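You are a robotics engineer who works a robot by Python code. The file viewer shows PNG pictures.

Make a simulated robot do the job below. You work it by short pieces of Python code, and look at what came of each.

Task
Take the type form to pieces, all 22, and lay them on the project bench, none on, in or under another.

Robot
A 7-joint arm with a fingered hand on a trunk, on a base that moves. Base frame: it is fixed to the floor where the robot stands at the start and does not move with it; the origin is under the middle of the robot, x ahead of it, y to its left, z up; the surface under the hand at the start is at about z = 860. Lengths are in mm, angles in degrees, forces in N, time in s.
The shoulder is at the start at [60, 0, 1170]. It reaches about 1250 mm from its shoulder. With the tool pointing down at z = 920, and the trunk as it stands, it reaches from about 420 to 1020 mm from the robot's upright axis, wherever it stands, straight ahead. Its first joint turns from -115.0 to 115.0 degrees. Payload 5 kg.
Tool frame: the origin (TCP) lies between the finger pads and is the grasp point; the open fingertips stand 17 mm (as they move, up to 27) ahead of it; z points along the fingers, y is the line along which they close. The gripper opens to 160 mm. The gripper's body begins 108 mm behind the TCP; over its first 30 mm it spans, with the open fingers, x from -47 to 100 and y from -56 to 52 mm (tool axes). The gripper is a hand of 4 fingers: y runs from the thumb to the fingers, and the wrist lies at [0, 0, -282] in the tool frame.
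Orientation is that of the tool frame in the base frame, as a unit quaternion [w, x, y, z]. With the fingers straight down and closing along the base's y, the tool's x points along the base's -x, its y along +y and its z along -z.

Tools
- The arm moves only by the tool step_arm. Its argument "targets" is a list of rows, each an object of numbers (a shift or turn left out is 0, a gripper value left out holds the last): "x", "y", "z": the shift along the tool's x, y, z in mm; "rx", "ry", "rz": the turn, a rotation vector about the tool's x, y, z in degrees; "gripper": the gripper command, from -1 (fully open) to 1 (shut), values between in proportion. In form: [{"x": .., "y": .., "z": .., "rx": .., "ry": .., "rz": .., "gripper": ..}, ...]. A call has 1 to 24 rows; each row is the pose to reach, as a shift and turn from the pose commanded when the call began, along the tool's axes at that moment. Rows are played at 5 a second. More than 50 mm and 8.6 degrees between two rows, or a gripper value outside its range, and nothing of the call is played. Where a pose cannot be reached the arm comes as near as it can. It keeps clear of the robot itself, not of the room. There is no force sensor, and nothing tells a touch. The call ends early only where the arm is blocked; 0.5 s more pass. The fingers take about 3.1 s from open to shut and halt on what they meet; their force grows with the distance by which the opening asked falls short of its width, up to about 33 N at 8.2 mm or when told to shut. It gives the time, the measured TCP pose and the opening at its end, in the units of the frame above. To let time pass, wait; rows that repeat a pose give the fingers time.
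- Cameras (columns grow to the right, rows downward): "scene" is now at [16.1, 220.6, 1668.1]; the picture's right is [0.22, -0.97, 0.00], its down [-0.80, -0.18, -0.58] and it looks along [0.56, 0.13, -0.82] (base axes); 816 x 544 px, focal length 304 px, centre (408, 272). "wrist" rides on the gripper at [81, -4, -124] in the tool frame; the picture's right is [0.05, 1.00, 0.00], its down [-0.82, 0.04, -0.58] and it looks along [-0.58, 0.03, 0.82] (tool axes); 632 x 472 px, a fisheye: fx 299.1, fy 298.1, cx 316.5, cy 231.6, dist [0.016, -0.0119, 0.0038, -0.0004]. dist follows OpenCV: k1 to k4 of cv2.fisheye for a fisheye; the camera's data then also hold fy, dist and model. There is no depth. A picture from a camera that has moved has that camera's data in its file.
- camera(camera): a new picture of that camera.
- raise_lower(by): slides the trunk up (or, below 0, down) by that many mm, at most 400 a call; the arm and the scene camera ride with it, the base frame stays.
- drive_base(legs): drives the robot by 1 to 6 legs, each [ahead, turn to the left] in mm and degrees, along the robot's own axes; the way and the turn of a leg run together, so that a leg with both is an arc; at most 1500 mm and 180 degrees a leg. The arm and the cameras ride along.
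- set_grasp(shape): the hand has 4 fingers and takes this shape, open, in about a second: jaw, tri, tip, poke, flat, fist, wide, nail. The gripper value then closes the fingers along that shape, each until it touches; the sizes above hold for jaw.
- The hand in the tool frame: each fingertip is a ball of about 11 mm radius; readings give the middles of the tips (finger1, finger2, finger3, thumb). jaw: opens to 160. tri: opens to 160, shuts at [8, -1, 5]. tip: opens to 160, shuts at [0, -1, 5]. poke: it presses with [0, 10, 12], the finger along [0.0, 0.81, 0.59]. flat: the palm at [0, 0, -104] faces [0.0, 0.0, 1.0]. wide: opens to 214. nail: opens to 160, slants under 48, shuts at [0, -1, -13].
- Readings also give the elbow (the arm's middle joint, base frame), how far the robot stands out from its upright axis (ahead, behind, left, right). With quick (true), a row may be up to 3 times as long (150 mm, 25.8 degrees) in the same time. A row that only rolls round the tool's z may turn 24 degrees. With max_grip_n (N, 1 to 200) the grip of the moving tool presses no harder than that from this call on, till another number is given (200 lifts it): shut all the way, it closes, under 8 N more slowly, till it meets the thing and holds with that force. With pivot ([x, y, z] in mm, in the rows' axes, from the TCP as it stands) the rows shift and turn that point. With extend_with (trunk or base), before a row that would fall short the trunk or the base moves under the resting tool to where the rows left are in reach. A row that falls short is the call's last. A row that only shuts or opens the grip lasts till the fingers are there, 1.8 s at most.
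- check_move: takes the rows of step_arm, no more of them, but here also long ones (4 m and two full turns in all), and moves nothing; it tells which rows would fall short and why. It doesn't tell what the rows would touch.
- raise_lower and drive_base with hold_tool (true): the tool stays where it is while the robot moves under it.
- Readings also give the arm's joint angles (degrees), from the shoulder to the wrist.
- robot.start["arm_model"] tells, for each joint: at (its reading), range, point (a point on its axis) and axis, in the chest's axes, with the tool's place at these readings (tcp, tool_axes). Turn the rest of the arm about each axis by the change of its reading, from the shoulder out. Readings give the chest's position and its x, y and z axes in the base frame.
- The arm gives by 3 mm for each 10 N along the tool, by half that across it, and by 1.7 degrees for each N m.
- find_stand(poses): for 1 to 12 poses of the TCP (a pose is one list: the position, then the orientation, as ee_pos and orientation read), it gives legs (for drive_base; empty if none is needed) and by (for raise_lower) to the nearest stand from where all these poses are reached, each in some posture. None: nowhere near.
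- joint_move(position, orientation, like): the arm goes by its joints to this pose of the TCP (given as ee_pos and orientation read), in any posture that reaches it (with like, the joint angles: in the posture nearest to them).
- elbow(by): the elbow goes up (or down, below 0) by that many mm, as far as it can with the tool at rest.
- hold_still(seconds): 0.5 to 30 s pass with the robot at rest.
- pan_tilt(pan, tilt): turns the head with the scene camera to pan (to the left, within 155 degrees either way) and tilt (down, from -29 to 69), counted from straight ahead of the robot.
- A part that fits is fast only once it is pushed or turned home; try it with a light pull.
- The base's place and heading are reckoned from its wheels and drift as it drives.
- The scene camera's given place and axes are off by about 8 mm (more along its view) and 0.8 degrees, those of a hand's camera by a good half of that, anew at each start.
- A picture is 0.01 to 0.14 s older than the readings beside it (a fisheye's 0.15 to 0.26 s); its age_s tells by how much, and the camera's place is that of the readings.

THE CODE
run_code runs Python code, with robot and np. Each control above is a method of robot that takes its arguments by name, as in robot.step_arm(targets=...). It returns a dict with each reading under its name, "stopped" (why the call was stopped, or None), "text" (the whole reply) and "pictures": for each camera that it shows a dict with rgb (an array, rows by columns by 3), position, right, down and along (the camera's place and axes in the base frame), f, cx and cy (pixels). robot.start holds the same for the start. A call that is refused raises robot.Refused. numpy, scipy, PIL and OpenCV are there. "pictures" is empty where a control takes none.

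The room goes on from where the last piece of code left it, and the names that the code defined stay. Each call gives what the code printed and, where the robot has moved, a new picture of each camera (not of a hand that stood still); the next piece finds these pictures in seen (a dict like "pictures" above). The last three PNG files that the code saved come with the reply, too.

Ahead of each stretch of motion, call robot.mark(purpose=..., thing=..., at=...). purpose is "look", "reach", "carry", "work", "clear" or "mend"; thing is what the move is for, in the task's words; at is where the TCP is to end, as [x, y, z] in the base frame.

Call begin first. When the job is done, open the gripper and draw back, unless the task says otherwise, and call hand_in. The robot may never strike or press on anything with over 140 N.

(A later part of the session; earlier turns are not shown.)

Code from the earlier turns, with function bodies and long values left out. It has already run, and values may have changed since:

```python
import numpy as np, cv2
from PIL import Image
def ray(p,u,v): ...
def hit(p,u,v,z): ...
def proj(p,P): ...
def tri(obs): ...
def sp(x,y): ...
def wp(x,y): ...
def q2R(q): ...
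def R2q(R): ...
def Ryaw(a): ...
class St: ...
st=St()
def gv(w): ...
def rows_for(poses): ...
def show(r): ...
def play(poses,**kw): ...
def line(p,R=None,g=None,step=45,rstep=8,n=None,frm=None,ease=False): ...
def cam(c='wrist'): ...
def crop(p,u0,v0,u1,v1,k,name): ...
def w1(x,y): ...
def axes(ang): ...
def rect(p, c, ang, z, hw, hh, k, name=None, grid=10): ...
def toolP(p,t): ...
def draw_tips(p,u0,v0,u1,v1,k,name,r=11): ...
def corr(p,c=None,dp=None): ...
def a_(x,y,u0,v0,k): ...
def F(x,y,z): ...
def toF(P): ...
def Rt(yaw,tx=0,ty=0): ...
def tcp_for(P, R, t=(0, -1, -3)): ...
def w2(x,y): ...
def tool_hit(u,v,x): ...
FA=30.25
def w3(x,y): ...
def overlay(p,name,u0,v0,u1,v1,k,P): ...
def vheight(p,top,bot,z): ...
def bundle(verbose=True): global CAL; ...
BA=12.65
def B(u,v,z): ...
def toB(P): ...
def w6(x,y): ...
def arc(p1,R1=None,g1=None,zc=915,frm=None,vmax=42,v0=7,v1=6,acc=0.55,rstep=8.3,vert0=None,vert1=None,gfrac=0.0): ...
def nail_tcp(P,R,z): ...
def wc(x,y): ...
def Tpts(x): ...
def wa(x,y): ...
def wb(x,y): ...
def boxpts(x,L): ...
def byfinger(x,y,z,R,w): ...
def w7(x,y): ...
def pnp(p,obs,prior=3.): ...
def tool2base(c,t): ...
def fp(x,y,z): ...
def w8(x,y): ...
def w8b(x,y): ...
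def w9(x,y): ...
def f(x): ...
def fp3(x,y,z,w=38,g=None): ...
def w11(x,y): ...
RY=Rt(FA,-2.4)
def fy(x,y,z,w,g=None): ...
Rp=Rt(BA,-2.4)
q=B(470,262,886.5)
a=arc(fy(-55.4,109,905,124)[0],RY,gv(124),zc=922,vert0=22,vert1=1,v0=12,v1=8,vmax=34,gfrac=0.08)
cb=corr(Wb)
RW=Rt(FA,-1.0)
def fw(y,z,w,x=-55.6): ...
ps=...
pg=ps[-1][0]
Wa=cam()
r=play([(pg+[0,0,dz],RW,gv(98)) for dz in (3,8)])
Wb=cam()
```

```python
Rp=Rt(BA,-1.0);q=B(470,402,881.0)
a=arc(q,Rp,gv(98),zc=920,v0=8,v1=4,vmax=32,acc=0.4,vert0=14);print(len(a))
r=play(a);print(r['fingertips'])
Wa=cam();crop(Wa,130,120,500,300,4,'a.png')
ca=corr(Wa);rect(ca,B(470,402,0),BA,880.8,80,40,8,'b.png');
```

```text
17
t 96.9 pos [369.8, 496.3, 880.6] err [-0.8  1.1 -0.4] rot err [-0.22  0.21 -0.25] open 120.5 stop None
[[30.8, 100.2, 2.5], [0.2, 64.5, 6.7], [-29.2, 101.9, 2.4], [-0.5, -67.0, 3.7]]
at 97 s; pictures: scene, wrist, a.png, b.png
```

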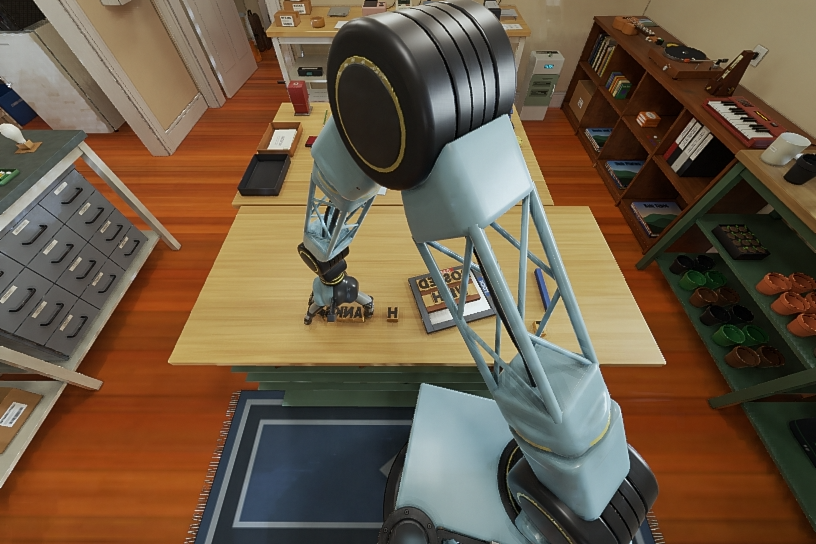

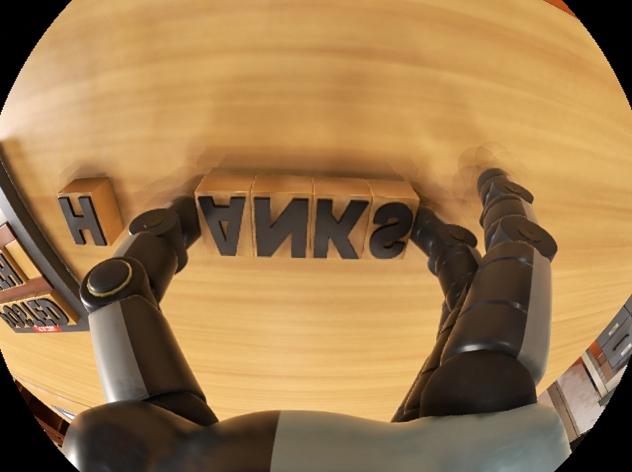

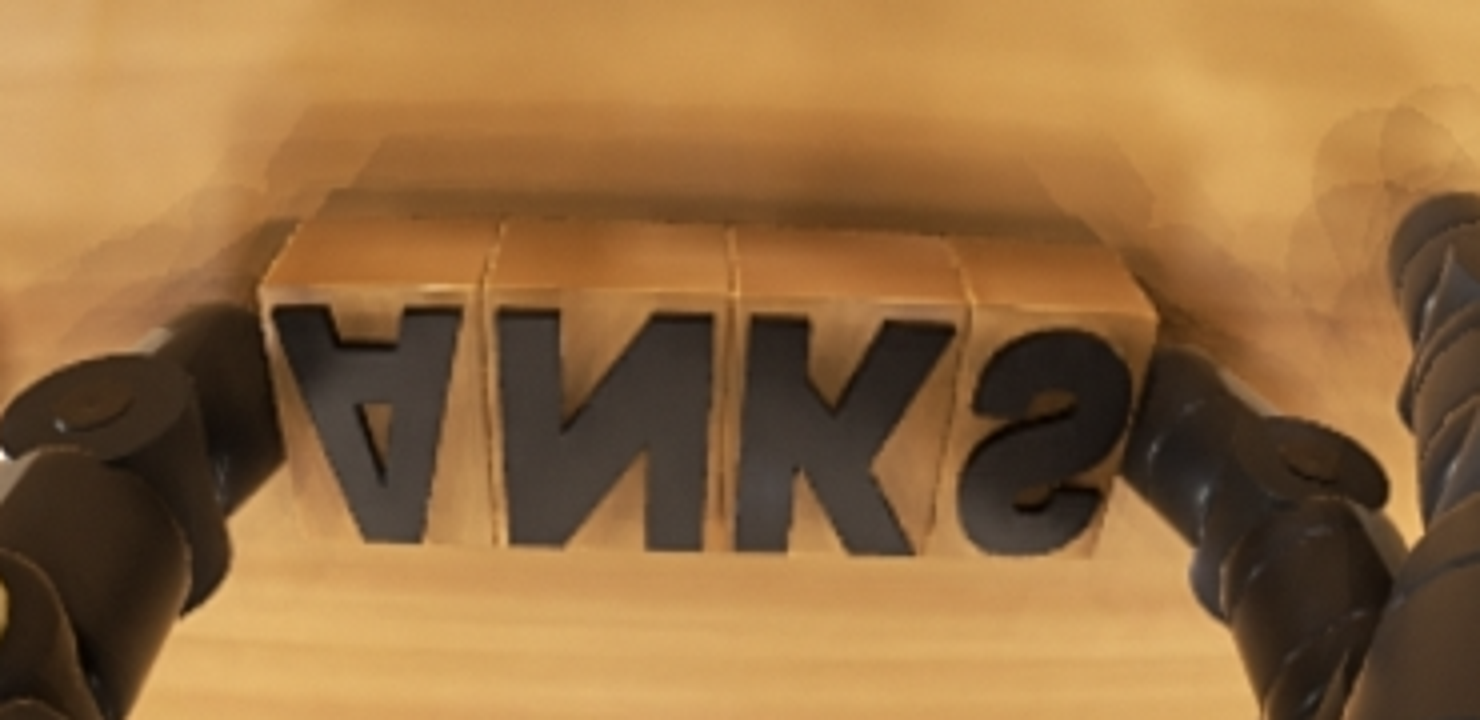

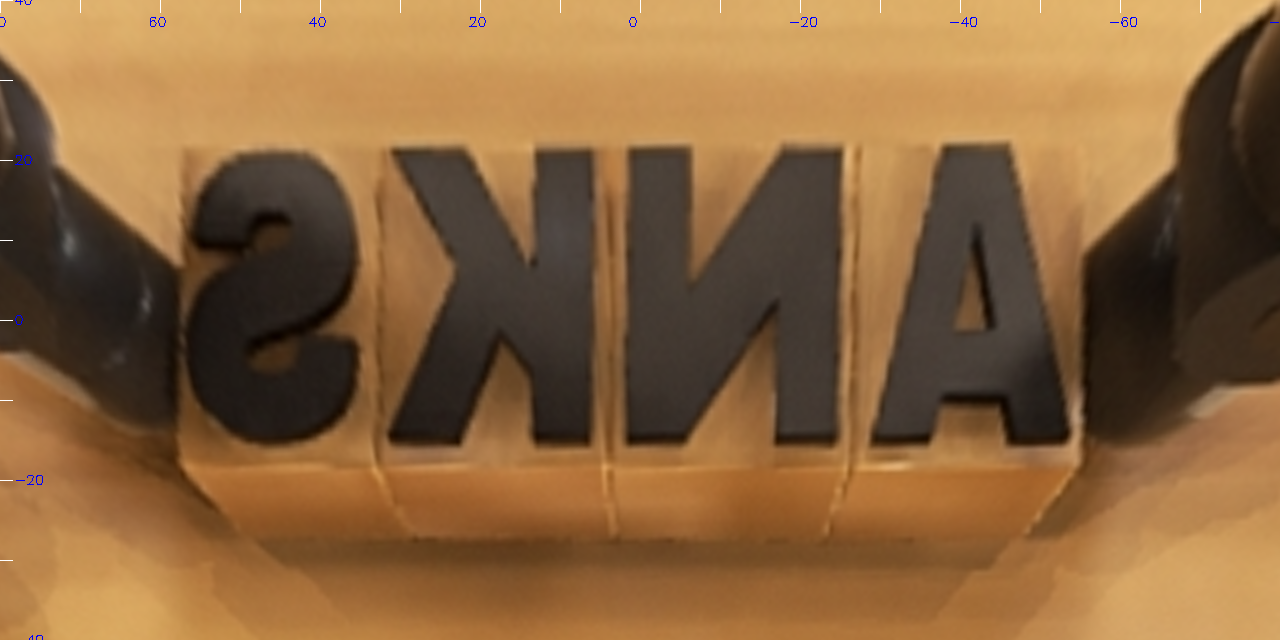

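```python
RB=Rt(BA-90,-2.0);RF=Rt(FA-90,-2.0)
def xp(P,R): return np.asarray(P,float)-R.apply([0,-1.2,5.2])   # pinch middle (ball centres) at P
def grab(name,P,R,w=54,wid=40,zc=915,n=6,**kw):
    p=xp(P,R);robot.mark(purpose='reach',thing=name,at=p.round(1).tolist())
    a=arc(p,R,gv(w),zc=zc,**kw)
    r=play(a+[(p,R,1)],max_grip_n=n);return check(r,wid)
def check(r,wid):
    t=r['fingertips'];gap=t[1][1]-t[3][1]-22
    print('  gap',round(gap,1))
    if not wid-6.5<gap<wid+2: raise RuntimeError('grip not as expected')
    return r
def put(name,P,R,w=52,wid=40,zc=915,**kw):
    p=xp(P,R);robot.mark(purpose='carry',thing=name,at=p.round(1).tolist())
    a=arc(p,R,1,zc=zc,**kw)
    r=play(a);check(r,wid)
    robot.mark(purpose='clear',thing=name,at=p.round(1).tolist())
    return play([(p,R,gv(w))])
q=st.p+[0,0,-1.2]
robot.mark(purpose='clear',thing='letters A, N, K, S of the type form',at=(q+[0,0,35]).round(1).tolist())
r=play([(q,st.R,st.g),(q,st.R,gv(124))])
pA=xp(B(471,360.5,876.5),RB)
robot.mark(purpose='reach',thing='letter A of the type form',at=pA.round(1).tolist())
a=[(q+[0,0,10],st.R,gv(124)),(q+[0,0,26],st.R,gv(124))]
b=line(pA+[0,0,34],RB,gv(54),frm=a[-1],rstep=8.3)
b=[(pp+[0,0,6*np.sin(np.pi*(i+1)/len(b))],Rr,gv(max(54,124-9*(i+1)))) for i,(pp,Rr,g) in enumerate(b)]
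r=play(a+b);print(r['fingertips'],r['joint angles'])
Wa=cam();ca=corr(Wa);rect(ca,B(470,380,0),BA,881.5,100,50,7,'b.png');
for t in r['fingertips'][1::2]: print(toB(tool2base(ca,t)).round(1))
```

```text
t 98.1 pos [369.1, 495.2, 879.4] err [-1.5  0.  -0.4] rot err [-0.22  0.21 -0.25] open 122.5 stop None
t 101.2 pos [382.7, 456.2, 915.8] err [1.1 1.1 0.1] rot err [ 0.1   0.06 -0.31] open 54.0 stop None
[[30.9, 124.6, -15.1], [0.6, 37.8, 5.3], [-30.8, 124.4, -14.8], [-0.1, -40.0, 4.2]] [-70.2, 32.1, -17.8, 120.7, 17.3, 28.1, 27.6]
[510.8 361.  911.6]
[433.  360.9 910.1]
at 101 s; pictures: scene, wrist, b.png
```

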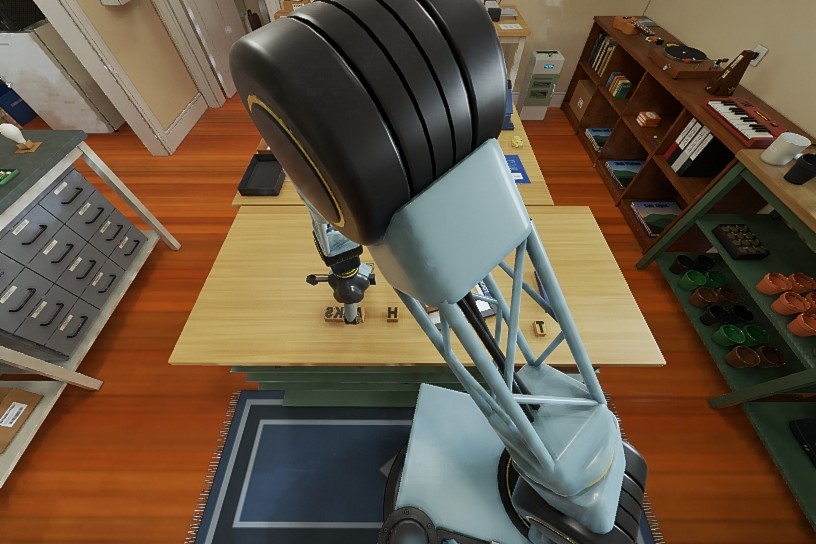

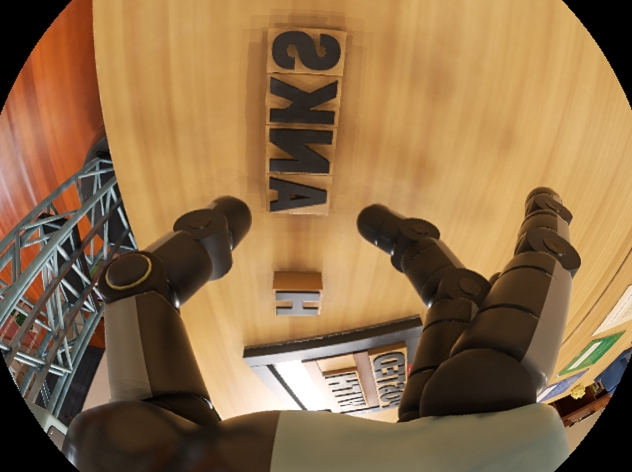

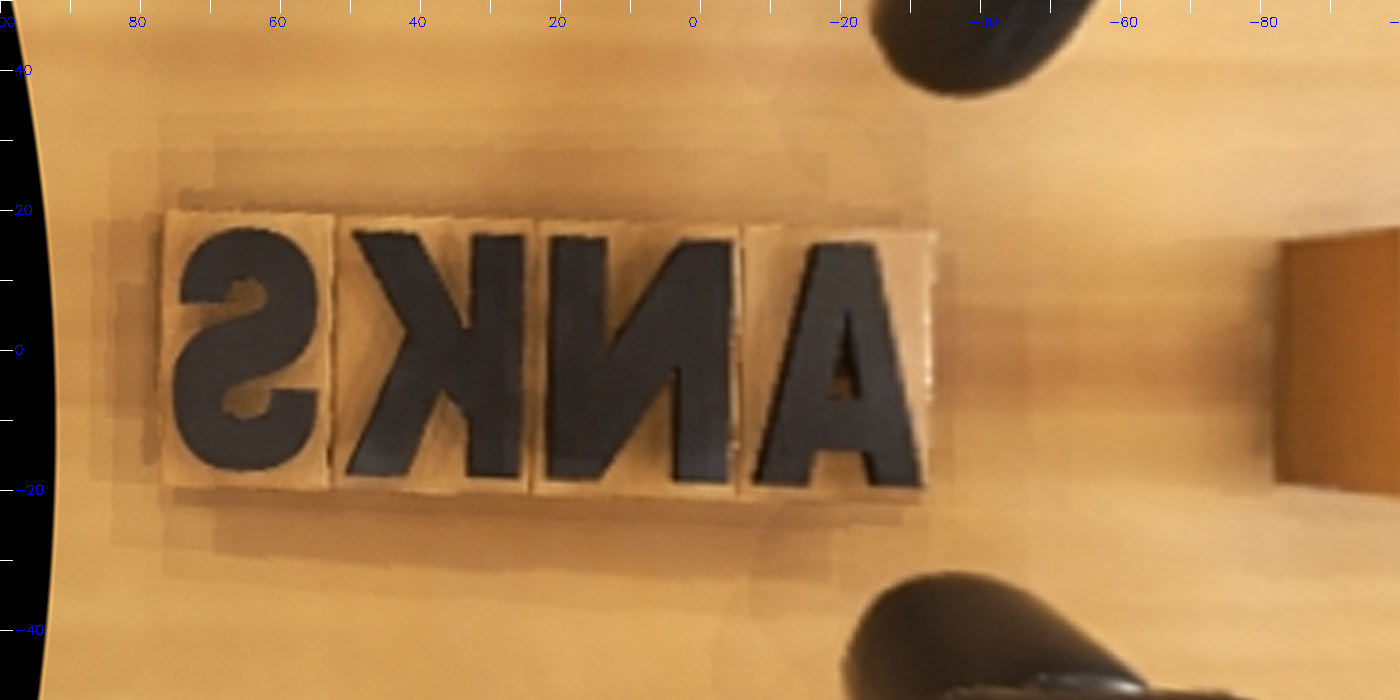

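```python
ZB=876
p=xp(B(467.5,359.5,ZB),RB)
robot.mark(purpose='reach',thing='letter A of the type form',at=p.round(1).tolist())
r=play([(p+[0,0,dz],RB,gv(w_)) for dz,w_ in ((20,54),(8,52),(2,50),(0,48))]+[(p,RB,1)],max_grip_n=6);check(r,40)
put('letter A of the type form',B(470,322,ZB),RB,zc=892,vert0=1,vert1=2,v0=6,v1=5)
Wa=cam();crop(Wa,200,60,440,330,3,'a.png')
grab('letter S of the type form',B(469.5,445,ZB),RB,w=52,zc=908,vert0=19,vert1=19,v0=12,v1=8)
put('letter S of the type form',B(470,510,ZB),RB,zc=893,vert0=1,vert1=2,v0=6,v1=5)
grab('letter K of the type form',B(469,418,ZB),RB,w=52,zc=908,vert0=19,vert1=19,v0=12,v1=8)
put('letter K of the type form',B(470,451,ZB),RB,zc=891,vert0=1,vert1=2,v0=6,v1=5)
```

```text
t 103.6 pos [378.7, 453.5, 881.6] err [0.3 0.1 0.4] rot err [ 0.01  0.13 -0.06] open 35.1 stop None
  gap 37.1
t 105.0 pos [389.4, 418.5, 881.8] err [0.3 1.2 0.6] rot err [ 0.01  0.13 -0.06] open 34.9 stop None
  gap 37.5
t 106.5 pos [389.3, 418.5, 882.3] err [0.2 1.2 1.1] rot err [ 0.01  0.13 -0.06] open 52.0 stop None
t 109.8 pos [361.4, 538.0, 881.9] err [-0.2  0.8  0.7] rot err [ 0.01  0.13 -0.06] open 37.1 stop None
  gap 37.6
t 111.5 pos [348.2, 602.3, 882.0] err [0.3 1.5 0.8] rot err [-0.15  0.11 -0.06] open 36.1 stop None
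  gap 36.5
t 113.1 pos [348.2, 602.5, 881.8] err [0.3 1.7 0.6] rot err [ 0.01  0.13 -0.06] open 51.1 stop None
t 116.2 pos [368.1, 510.2, 881.4] err [ 1.  -0.6  0.2] rot err [ 0.01  0.13 -0.06] open 35.9 stop None
  gap 37.9
t 117.7 pos [361.3, 543.5, 882.5] err [0.5 0.3 1.3] rot err [ 0.01  0.13 -0.06] open 36.1 stop None
  gap 37.9
t 119.4 pos [361.4, 543.8, 882.0] err [0.6 0.6 0.8] rot err [ 0.01  0.13 -0.06] open 50.8 stop None
at 119 s; pictures: scene, wrist, a.png
```

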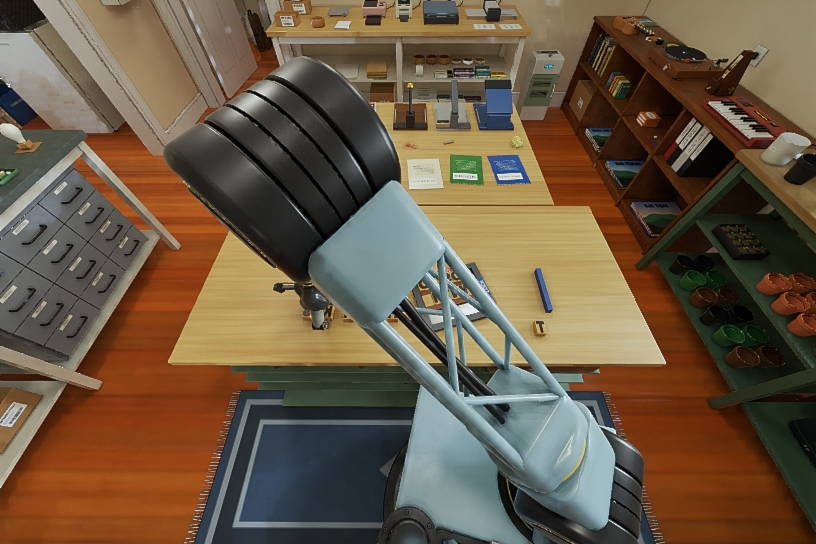

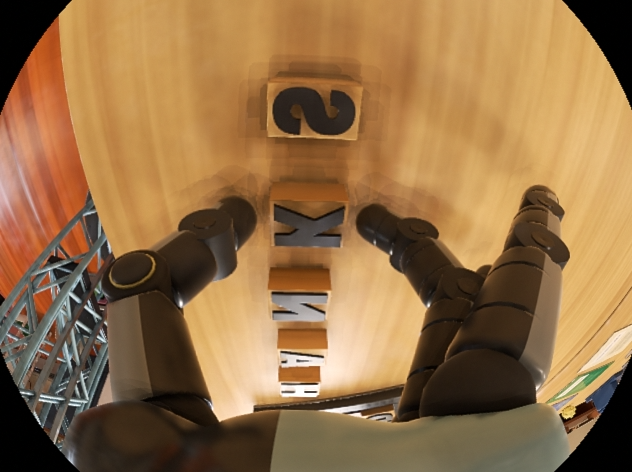

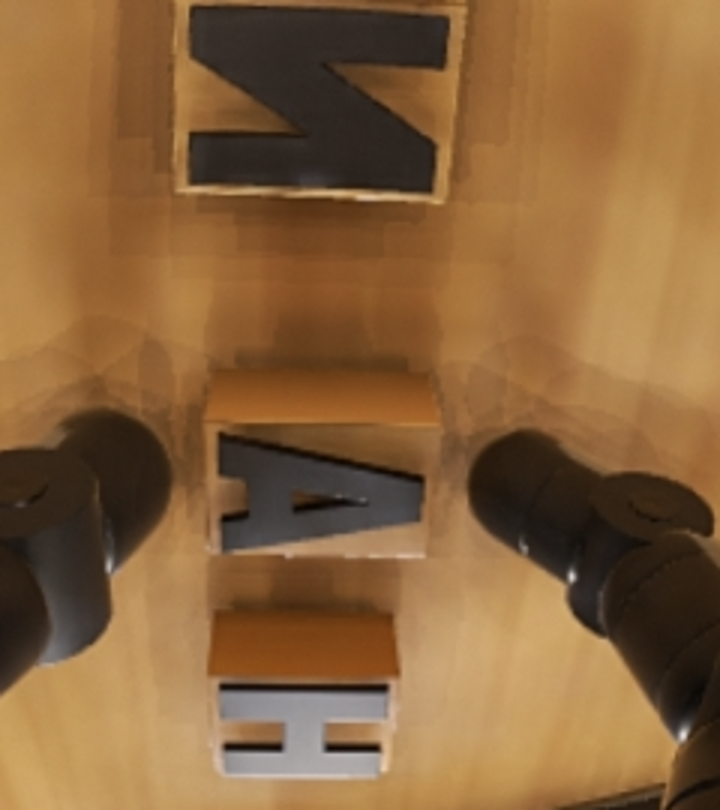

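```python
RP=Rt(FA-90,9.0)
def fP(x,y,z,w=50): return (F(x,y,z)-RP.apply([0,w/2+10.2,6.2]),RP,gv(w))
robot.mark(purpose='reach',thing='letters S and T of the type form',at=fP(92,9.3,890)[0].round(1).tolist())
a=arc(fP(92,9.3,906)[0],RP,gv(50),zc=928,vert0=20,vert1=1,v0=12,v1=9);print(len(a))
r=play(a);print(r['fingertips'])
Wa=cam();ca=corr(Wa);rect(ca,F(20,10,0),FA,883.5,100,85,6.5,'b.png');
for t in r['fingertips'][1::2]: print(toF(tool2base(ca,t)).round(1))
```

```text
12
t 122.3 pos [550.0, 234.9, 918.8] err [-1.4  1.3  1.2] rot err [ 0.05 -0.16  0.09] open 49.2 stop None
[[29.5, 121.9, -12.7], [-0.5, 36.0, 7.9], [-29.9, 123.7, -14.6], [-0.1, -38.5, 5.4]]
[ 92.6  10.7 904. ]
[ 19.4  11.1 918.1]
at 122 s; pictures: scene, wrist, b.png
```

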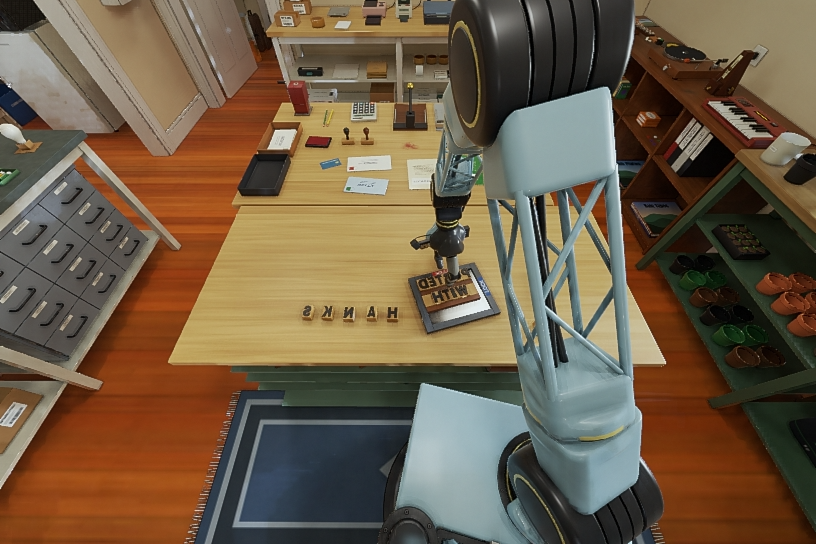

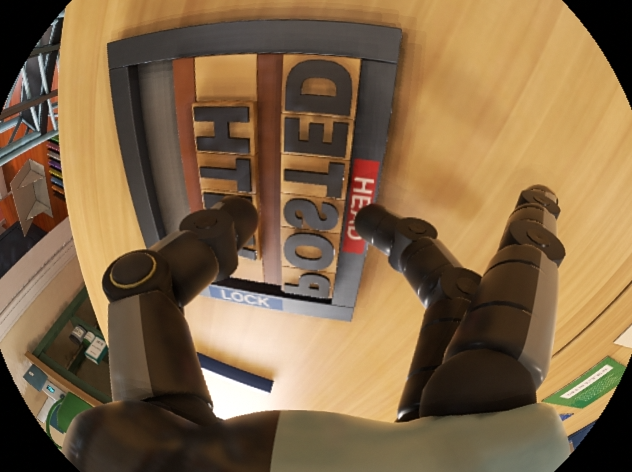

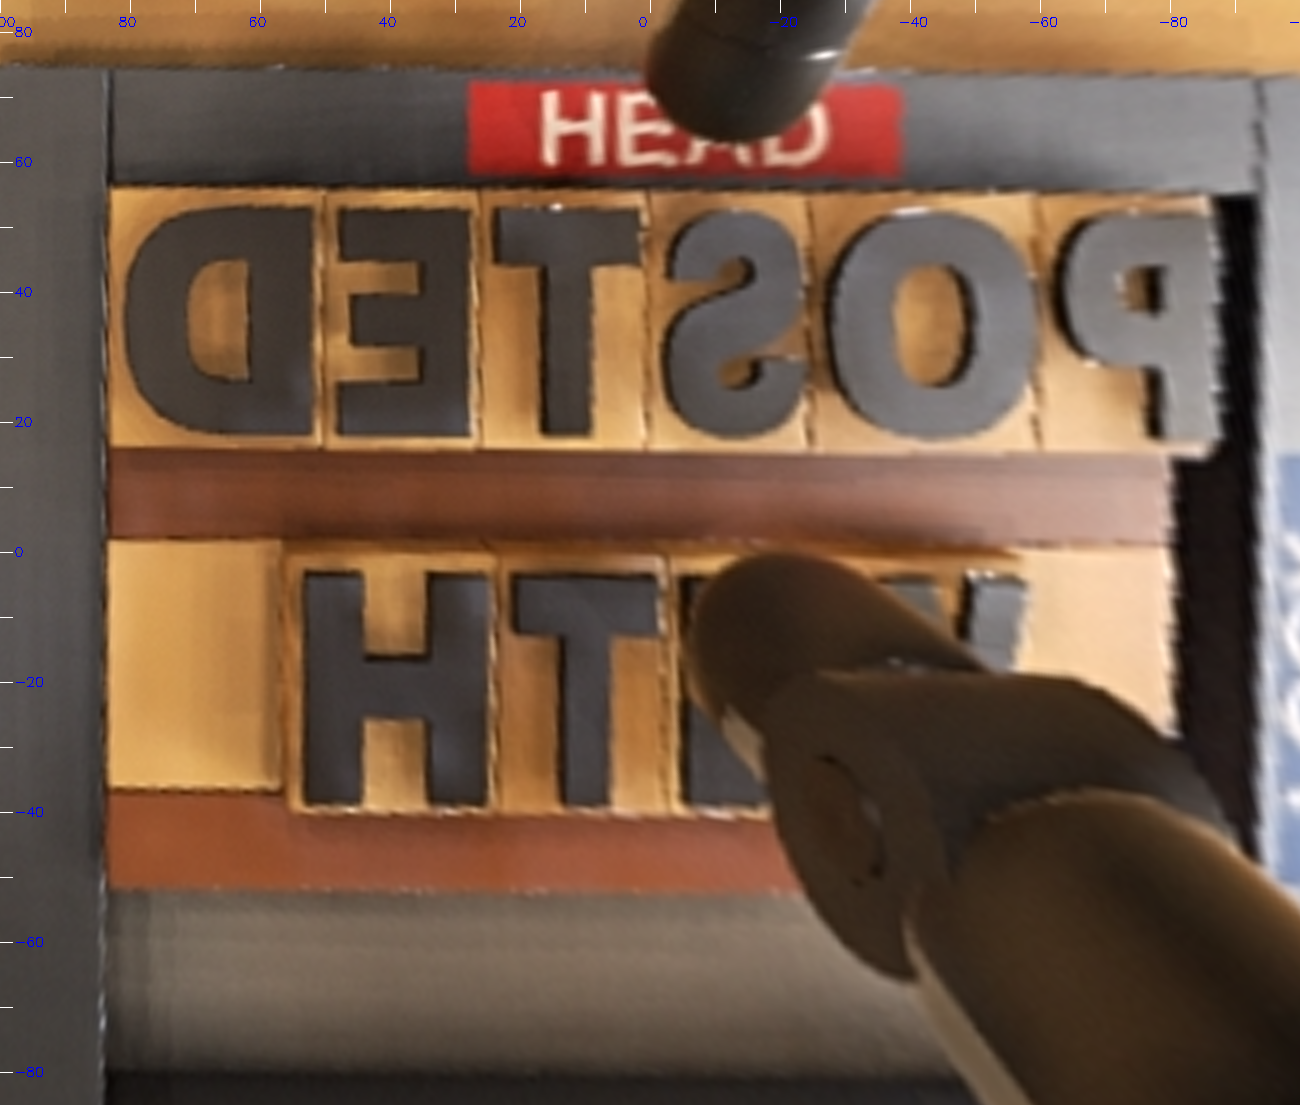

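```python
robot.mark(purpose='work',thing='letters S and T and the middle block of the type form',at=fP(49.5,8.7,890)[0].round(1).tolist())
ps=[fP(90,8.7,896),fP(89,8.7,890.5),fP(82,8.7,890.3),fP(72,8.7,890),fP(61,8.7,889.5),fP(53,8.7,889.5),fP(49.5,8.7,889.5),fP(53,8.7,897)]
r=play(ps);print(r['fingertips'])
Wa=cam();ca=corr(Wa);rect(ca,F(0,10,0),FA,883.5,110,100,6,'b.png');
for t in r['fingertips'][1::2]: print(toF(tool2base(ca,t)).round(1))
```

```text
t 124.2 pos [518.2, 214.5, 910.1] err [0.2 1.1 1.5] rot err [ 0.04 -0.17 -0.06] open 49.7 stop None
[[29.5, 121.9, -12.7], [0.9, 35.0, 4.9], [-30.5, 125.0, -15.0], [-0.1, -38.5, 5.4]]
[ 52.5  10.9 898. ]
[-20.2   9.9 909. ]
at 124 s; pictures: scene, wrist, b.png
```

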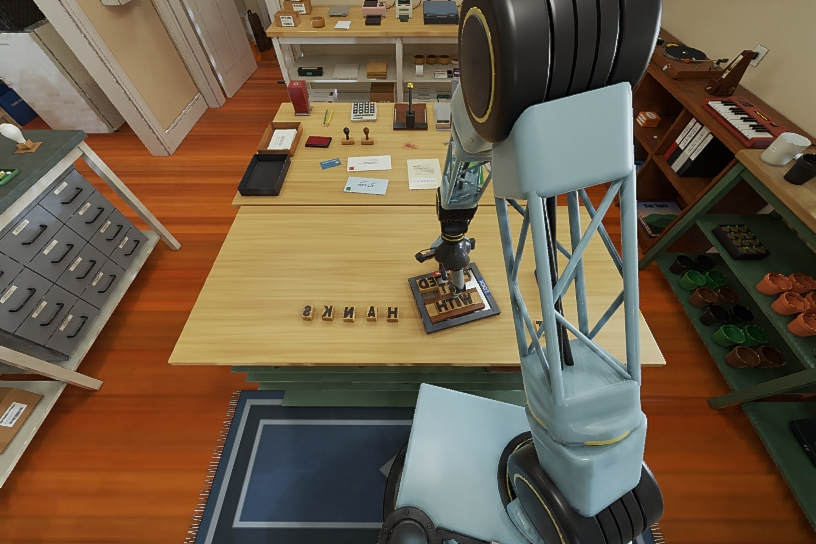

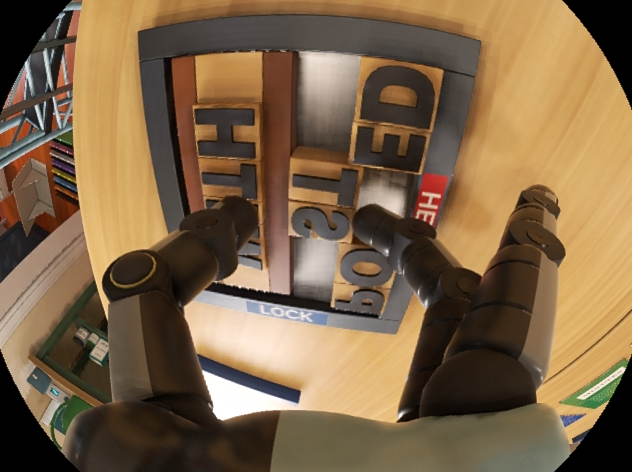

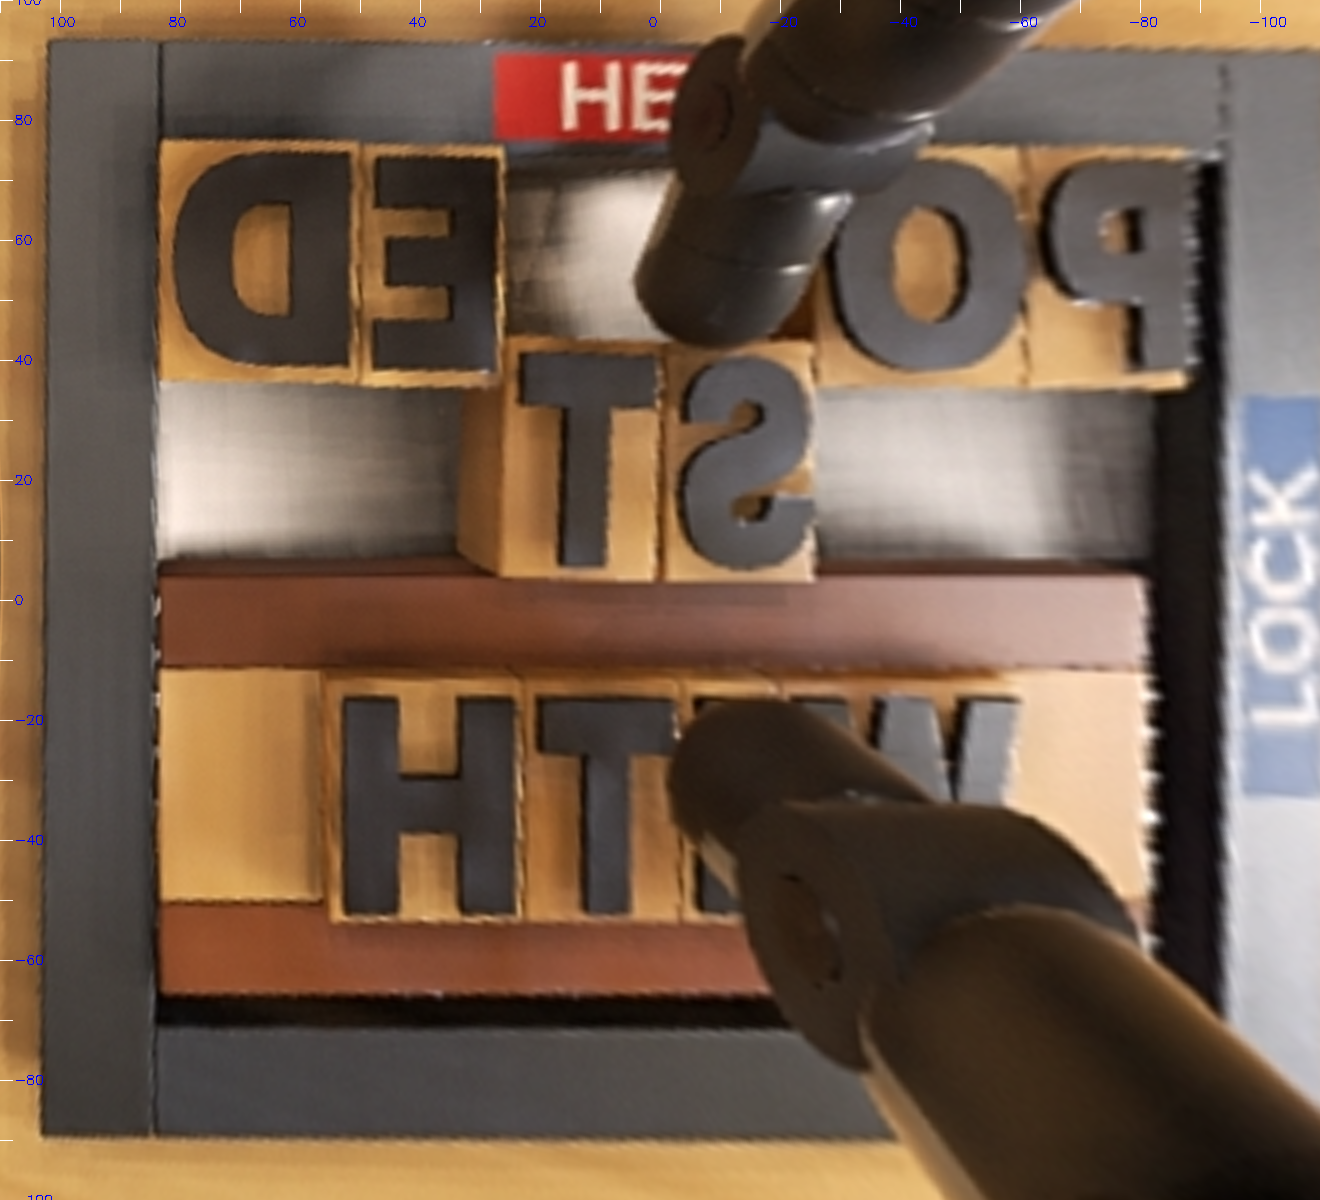

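```python
ps=[fP(52,8.7,890),fP(47.5,8.7,889.3),fP(45.5,8.7,889.3),fP(45.5,8.7,889.3),fP(49,8.7,897)]
# level the hand; thumb over the channel
def th(x,y,z,w,R=RF): return (F(x,y,z)-R.apply([0,-(w/2+12.5),4.2]),R,gv(w))
mid=(0.5*(ps[-1][0]+th(-9.5,8.7,903,44)[0])+[0,0,2],Rt(FA-90,3.5),gv(47))
ps+= [mid,th(-9.5,8.7,903,44)]
r=play(ps);print(r['fingertips'])
Wa=cam();ca=corr(Wa);rect(ca,F(0,10,0),FA,883.5,110,100,6,'b.png');
for t in r['fingertips'][1::2]: print(toF(tool2base(ca,t)).round(1))
```

```text
t 126.1 pos [523.3, 215.4, 909.1] err [ 0.4 -0.9  0.7] rot err [-0.13  0.03 -0.15] open 43.5 stop None
[[29.8, 120.9, -11.2], [0.1, 32.2, 6.7], [-29.1, 123.8, -15.8], [-0.1, -35.9, 4.1]]
[ 57.3   9.2 903.8]
[-10.8   9.  904.3]
at 126 s; pictures: scene, wrist, b.png
```

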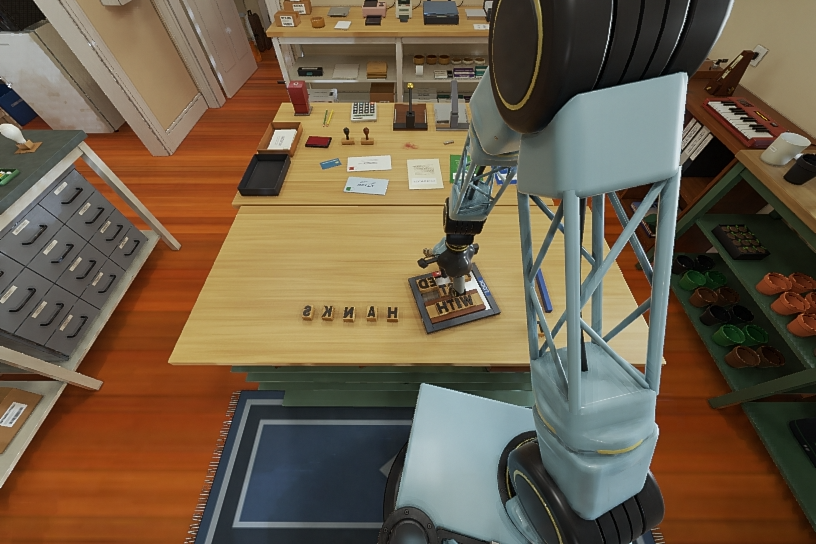

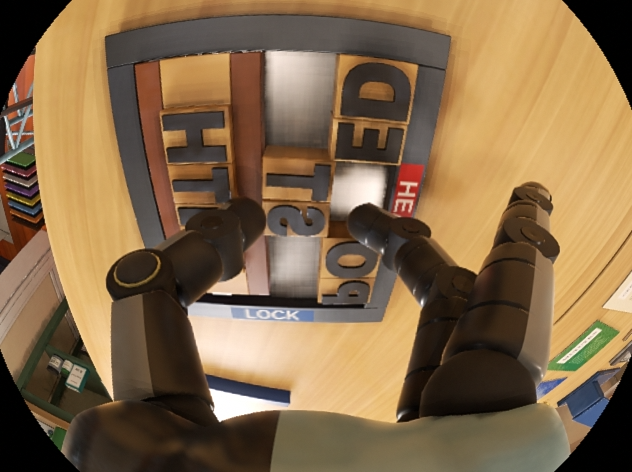

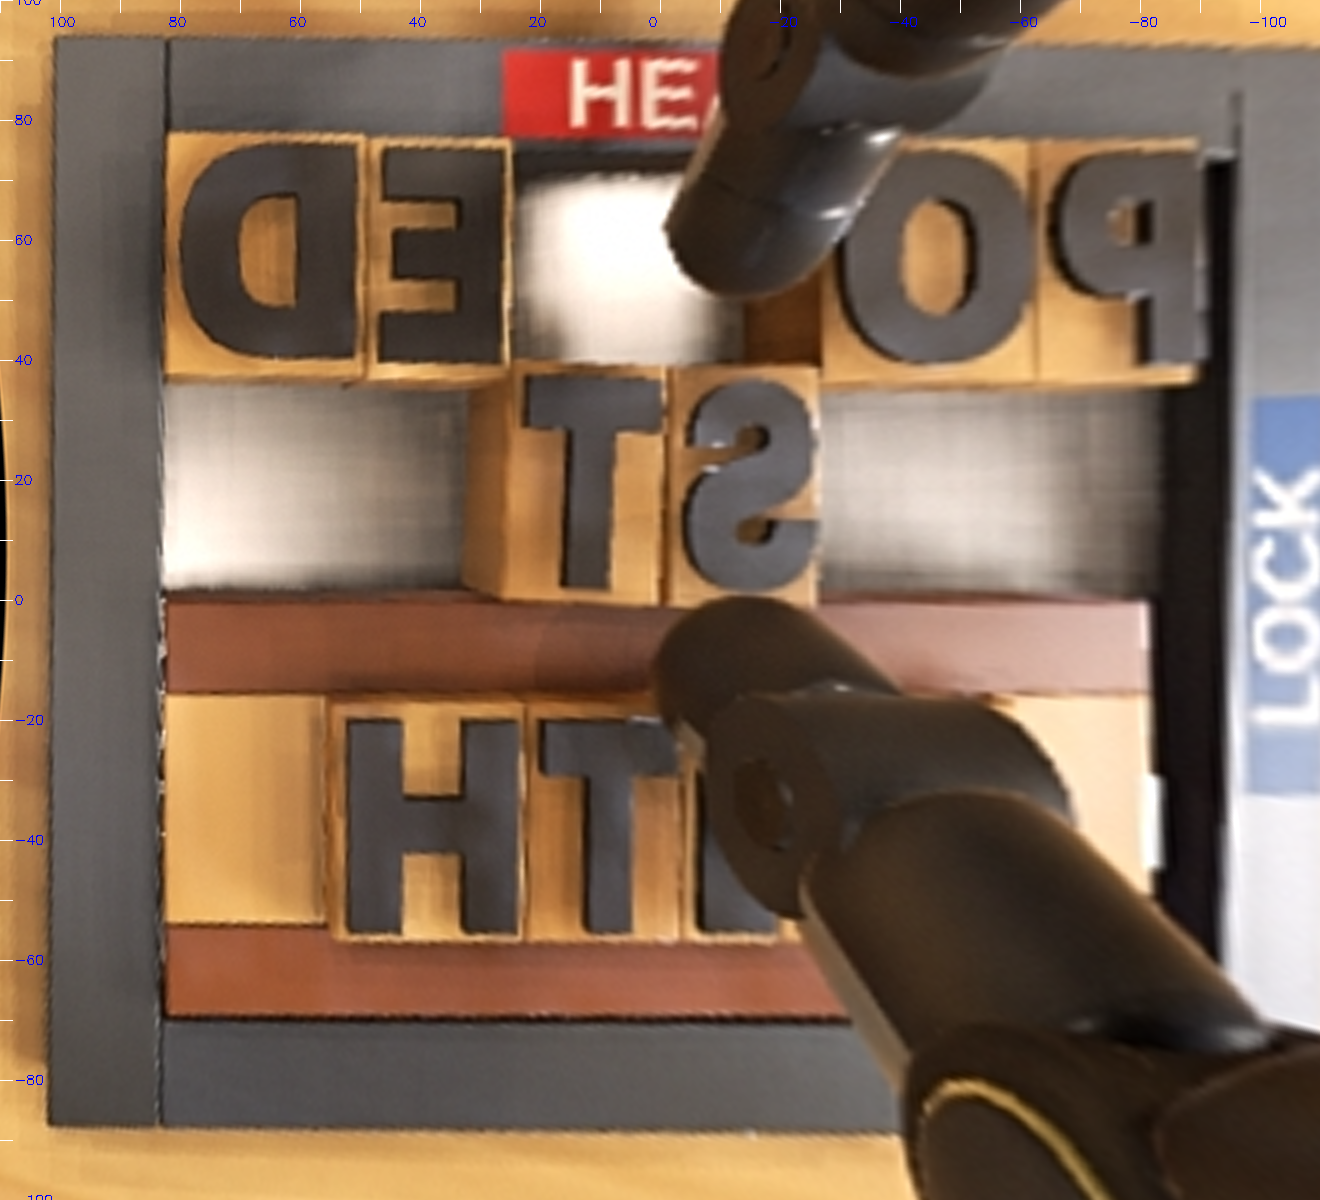

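```python
def xm(x,y,z,w,g=None): return (xp(F(x,y,z),RF),RF,gv(w) if g is None else g)
XL=39.0
robot.mark(purpose='work',thing='letters S and T of the type form',at=th(14.5,8.6,893,44)[0].round(1).tolist())
ps=[th(-8,8.6,896,44),th(-7.5,8.6,892.8,44),th(0,8.6,892.5,44),th(9,8.6,892.3,44),th(14.3,8.6,892.3,44),th(14.3,8.6,892.3,44)]
ps+=[xm(XL+1.5,15,892,46),xm(XL,20.8,888,45)]
r=play(ps);print(r['fingertips'])
Wa=cam();ca=corr(Wa);rect(ca,F(35,10,0),FA,883.5,70,55,9,'b.png');
for t in r['fingertips'][1::2]: print(toF(tool2base(ca,t)).round(1))
```

```text
t 128.2 pos [529.6, 234.4, 894.1] err [-0.3  0.   0.9] rot err [-0.43  0.21 -0.  ] open 45.5 stop None
[[30.5, 124.8, -15.6], [-0.3, 32.9, 5.5], [-28.9, 125.2, -15.3], [-0.1, -35.9, 4.1]]
[ 72.5  20.5 889.2]
[  3.7  20.8 888.5]
at 128 s; pictures: scene, wrist, b.png
```

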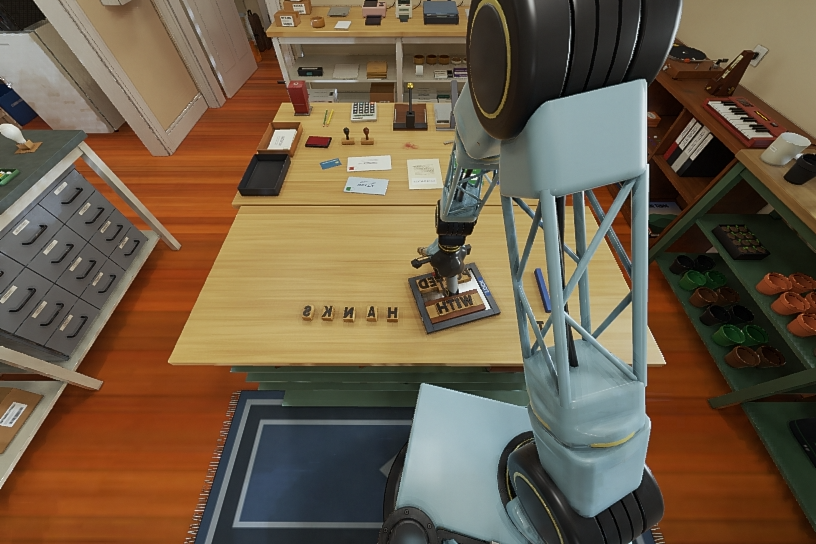

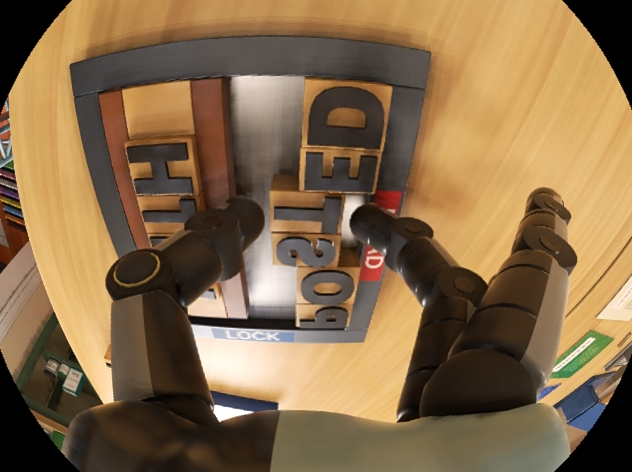

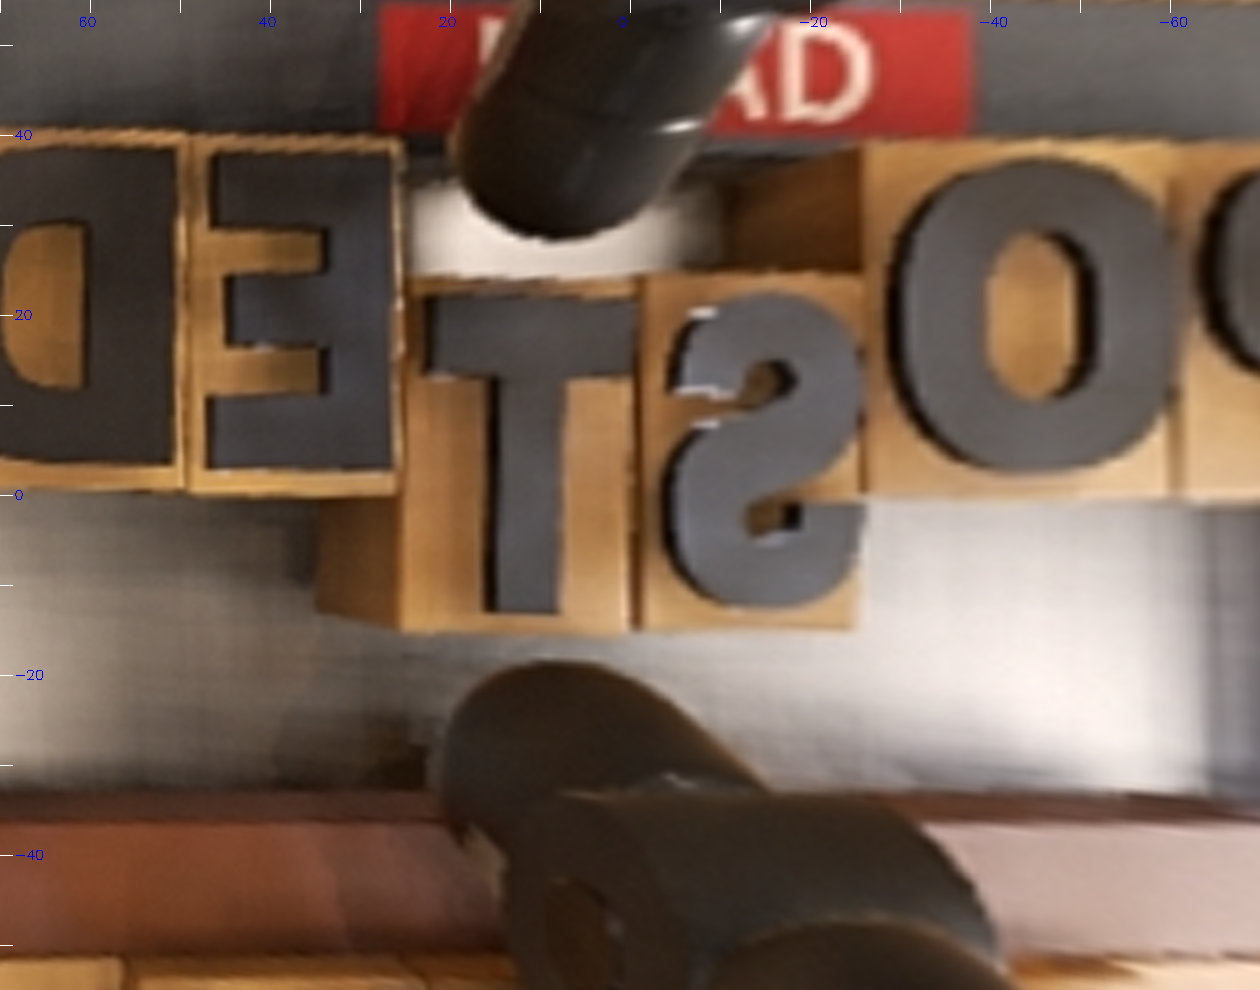

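```python
print(st.p,st.g,toF(st.p))
```

```text
[529.92220826 234.37958753 893.2387117 ] 0.4375 [ 40.01779161  20.8        893.2387117 ]
at 128 s; pictures: none, as the robot has not moved
```

```python
p=cam();Image.fromarray(p['rgb']).resize((1264,944),Image.BICUBIC).save('w.png')
c=corr(p)
rect(c,F(10,0,0),FA,885.6,120,110,4,'r.png')
print(p['tips'],[toF(tool2base(c,t)).round(1) for t in p['tips']])
s=cam('scene');Image.fromarray(s['rgb']).resize((1632,1088),Image.BICUBIC).save('s.png')
```

```text
[[30.5, 124.8, -15.6], [-0.3, 32.9, 5.5], [-28.9, 125.2, -15.3], [-0.1, -35.9, 4.1]] [array([163.8,  51.2, 913.1]), array([ 72.5,  20.5, 889.2]), array([164.1,  -8.2, 912.8]), array([  3.7,  20.8, 888.5])]
at 128 s; pictures: w.png, r.png, s.png
```

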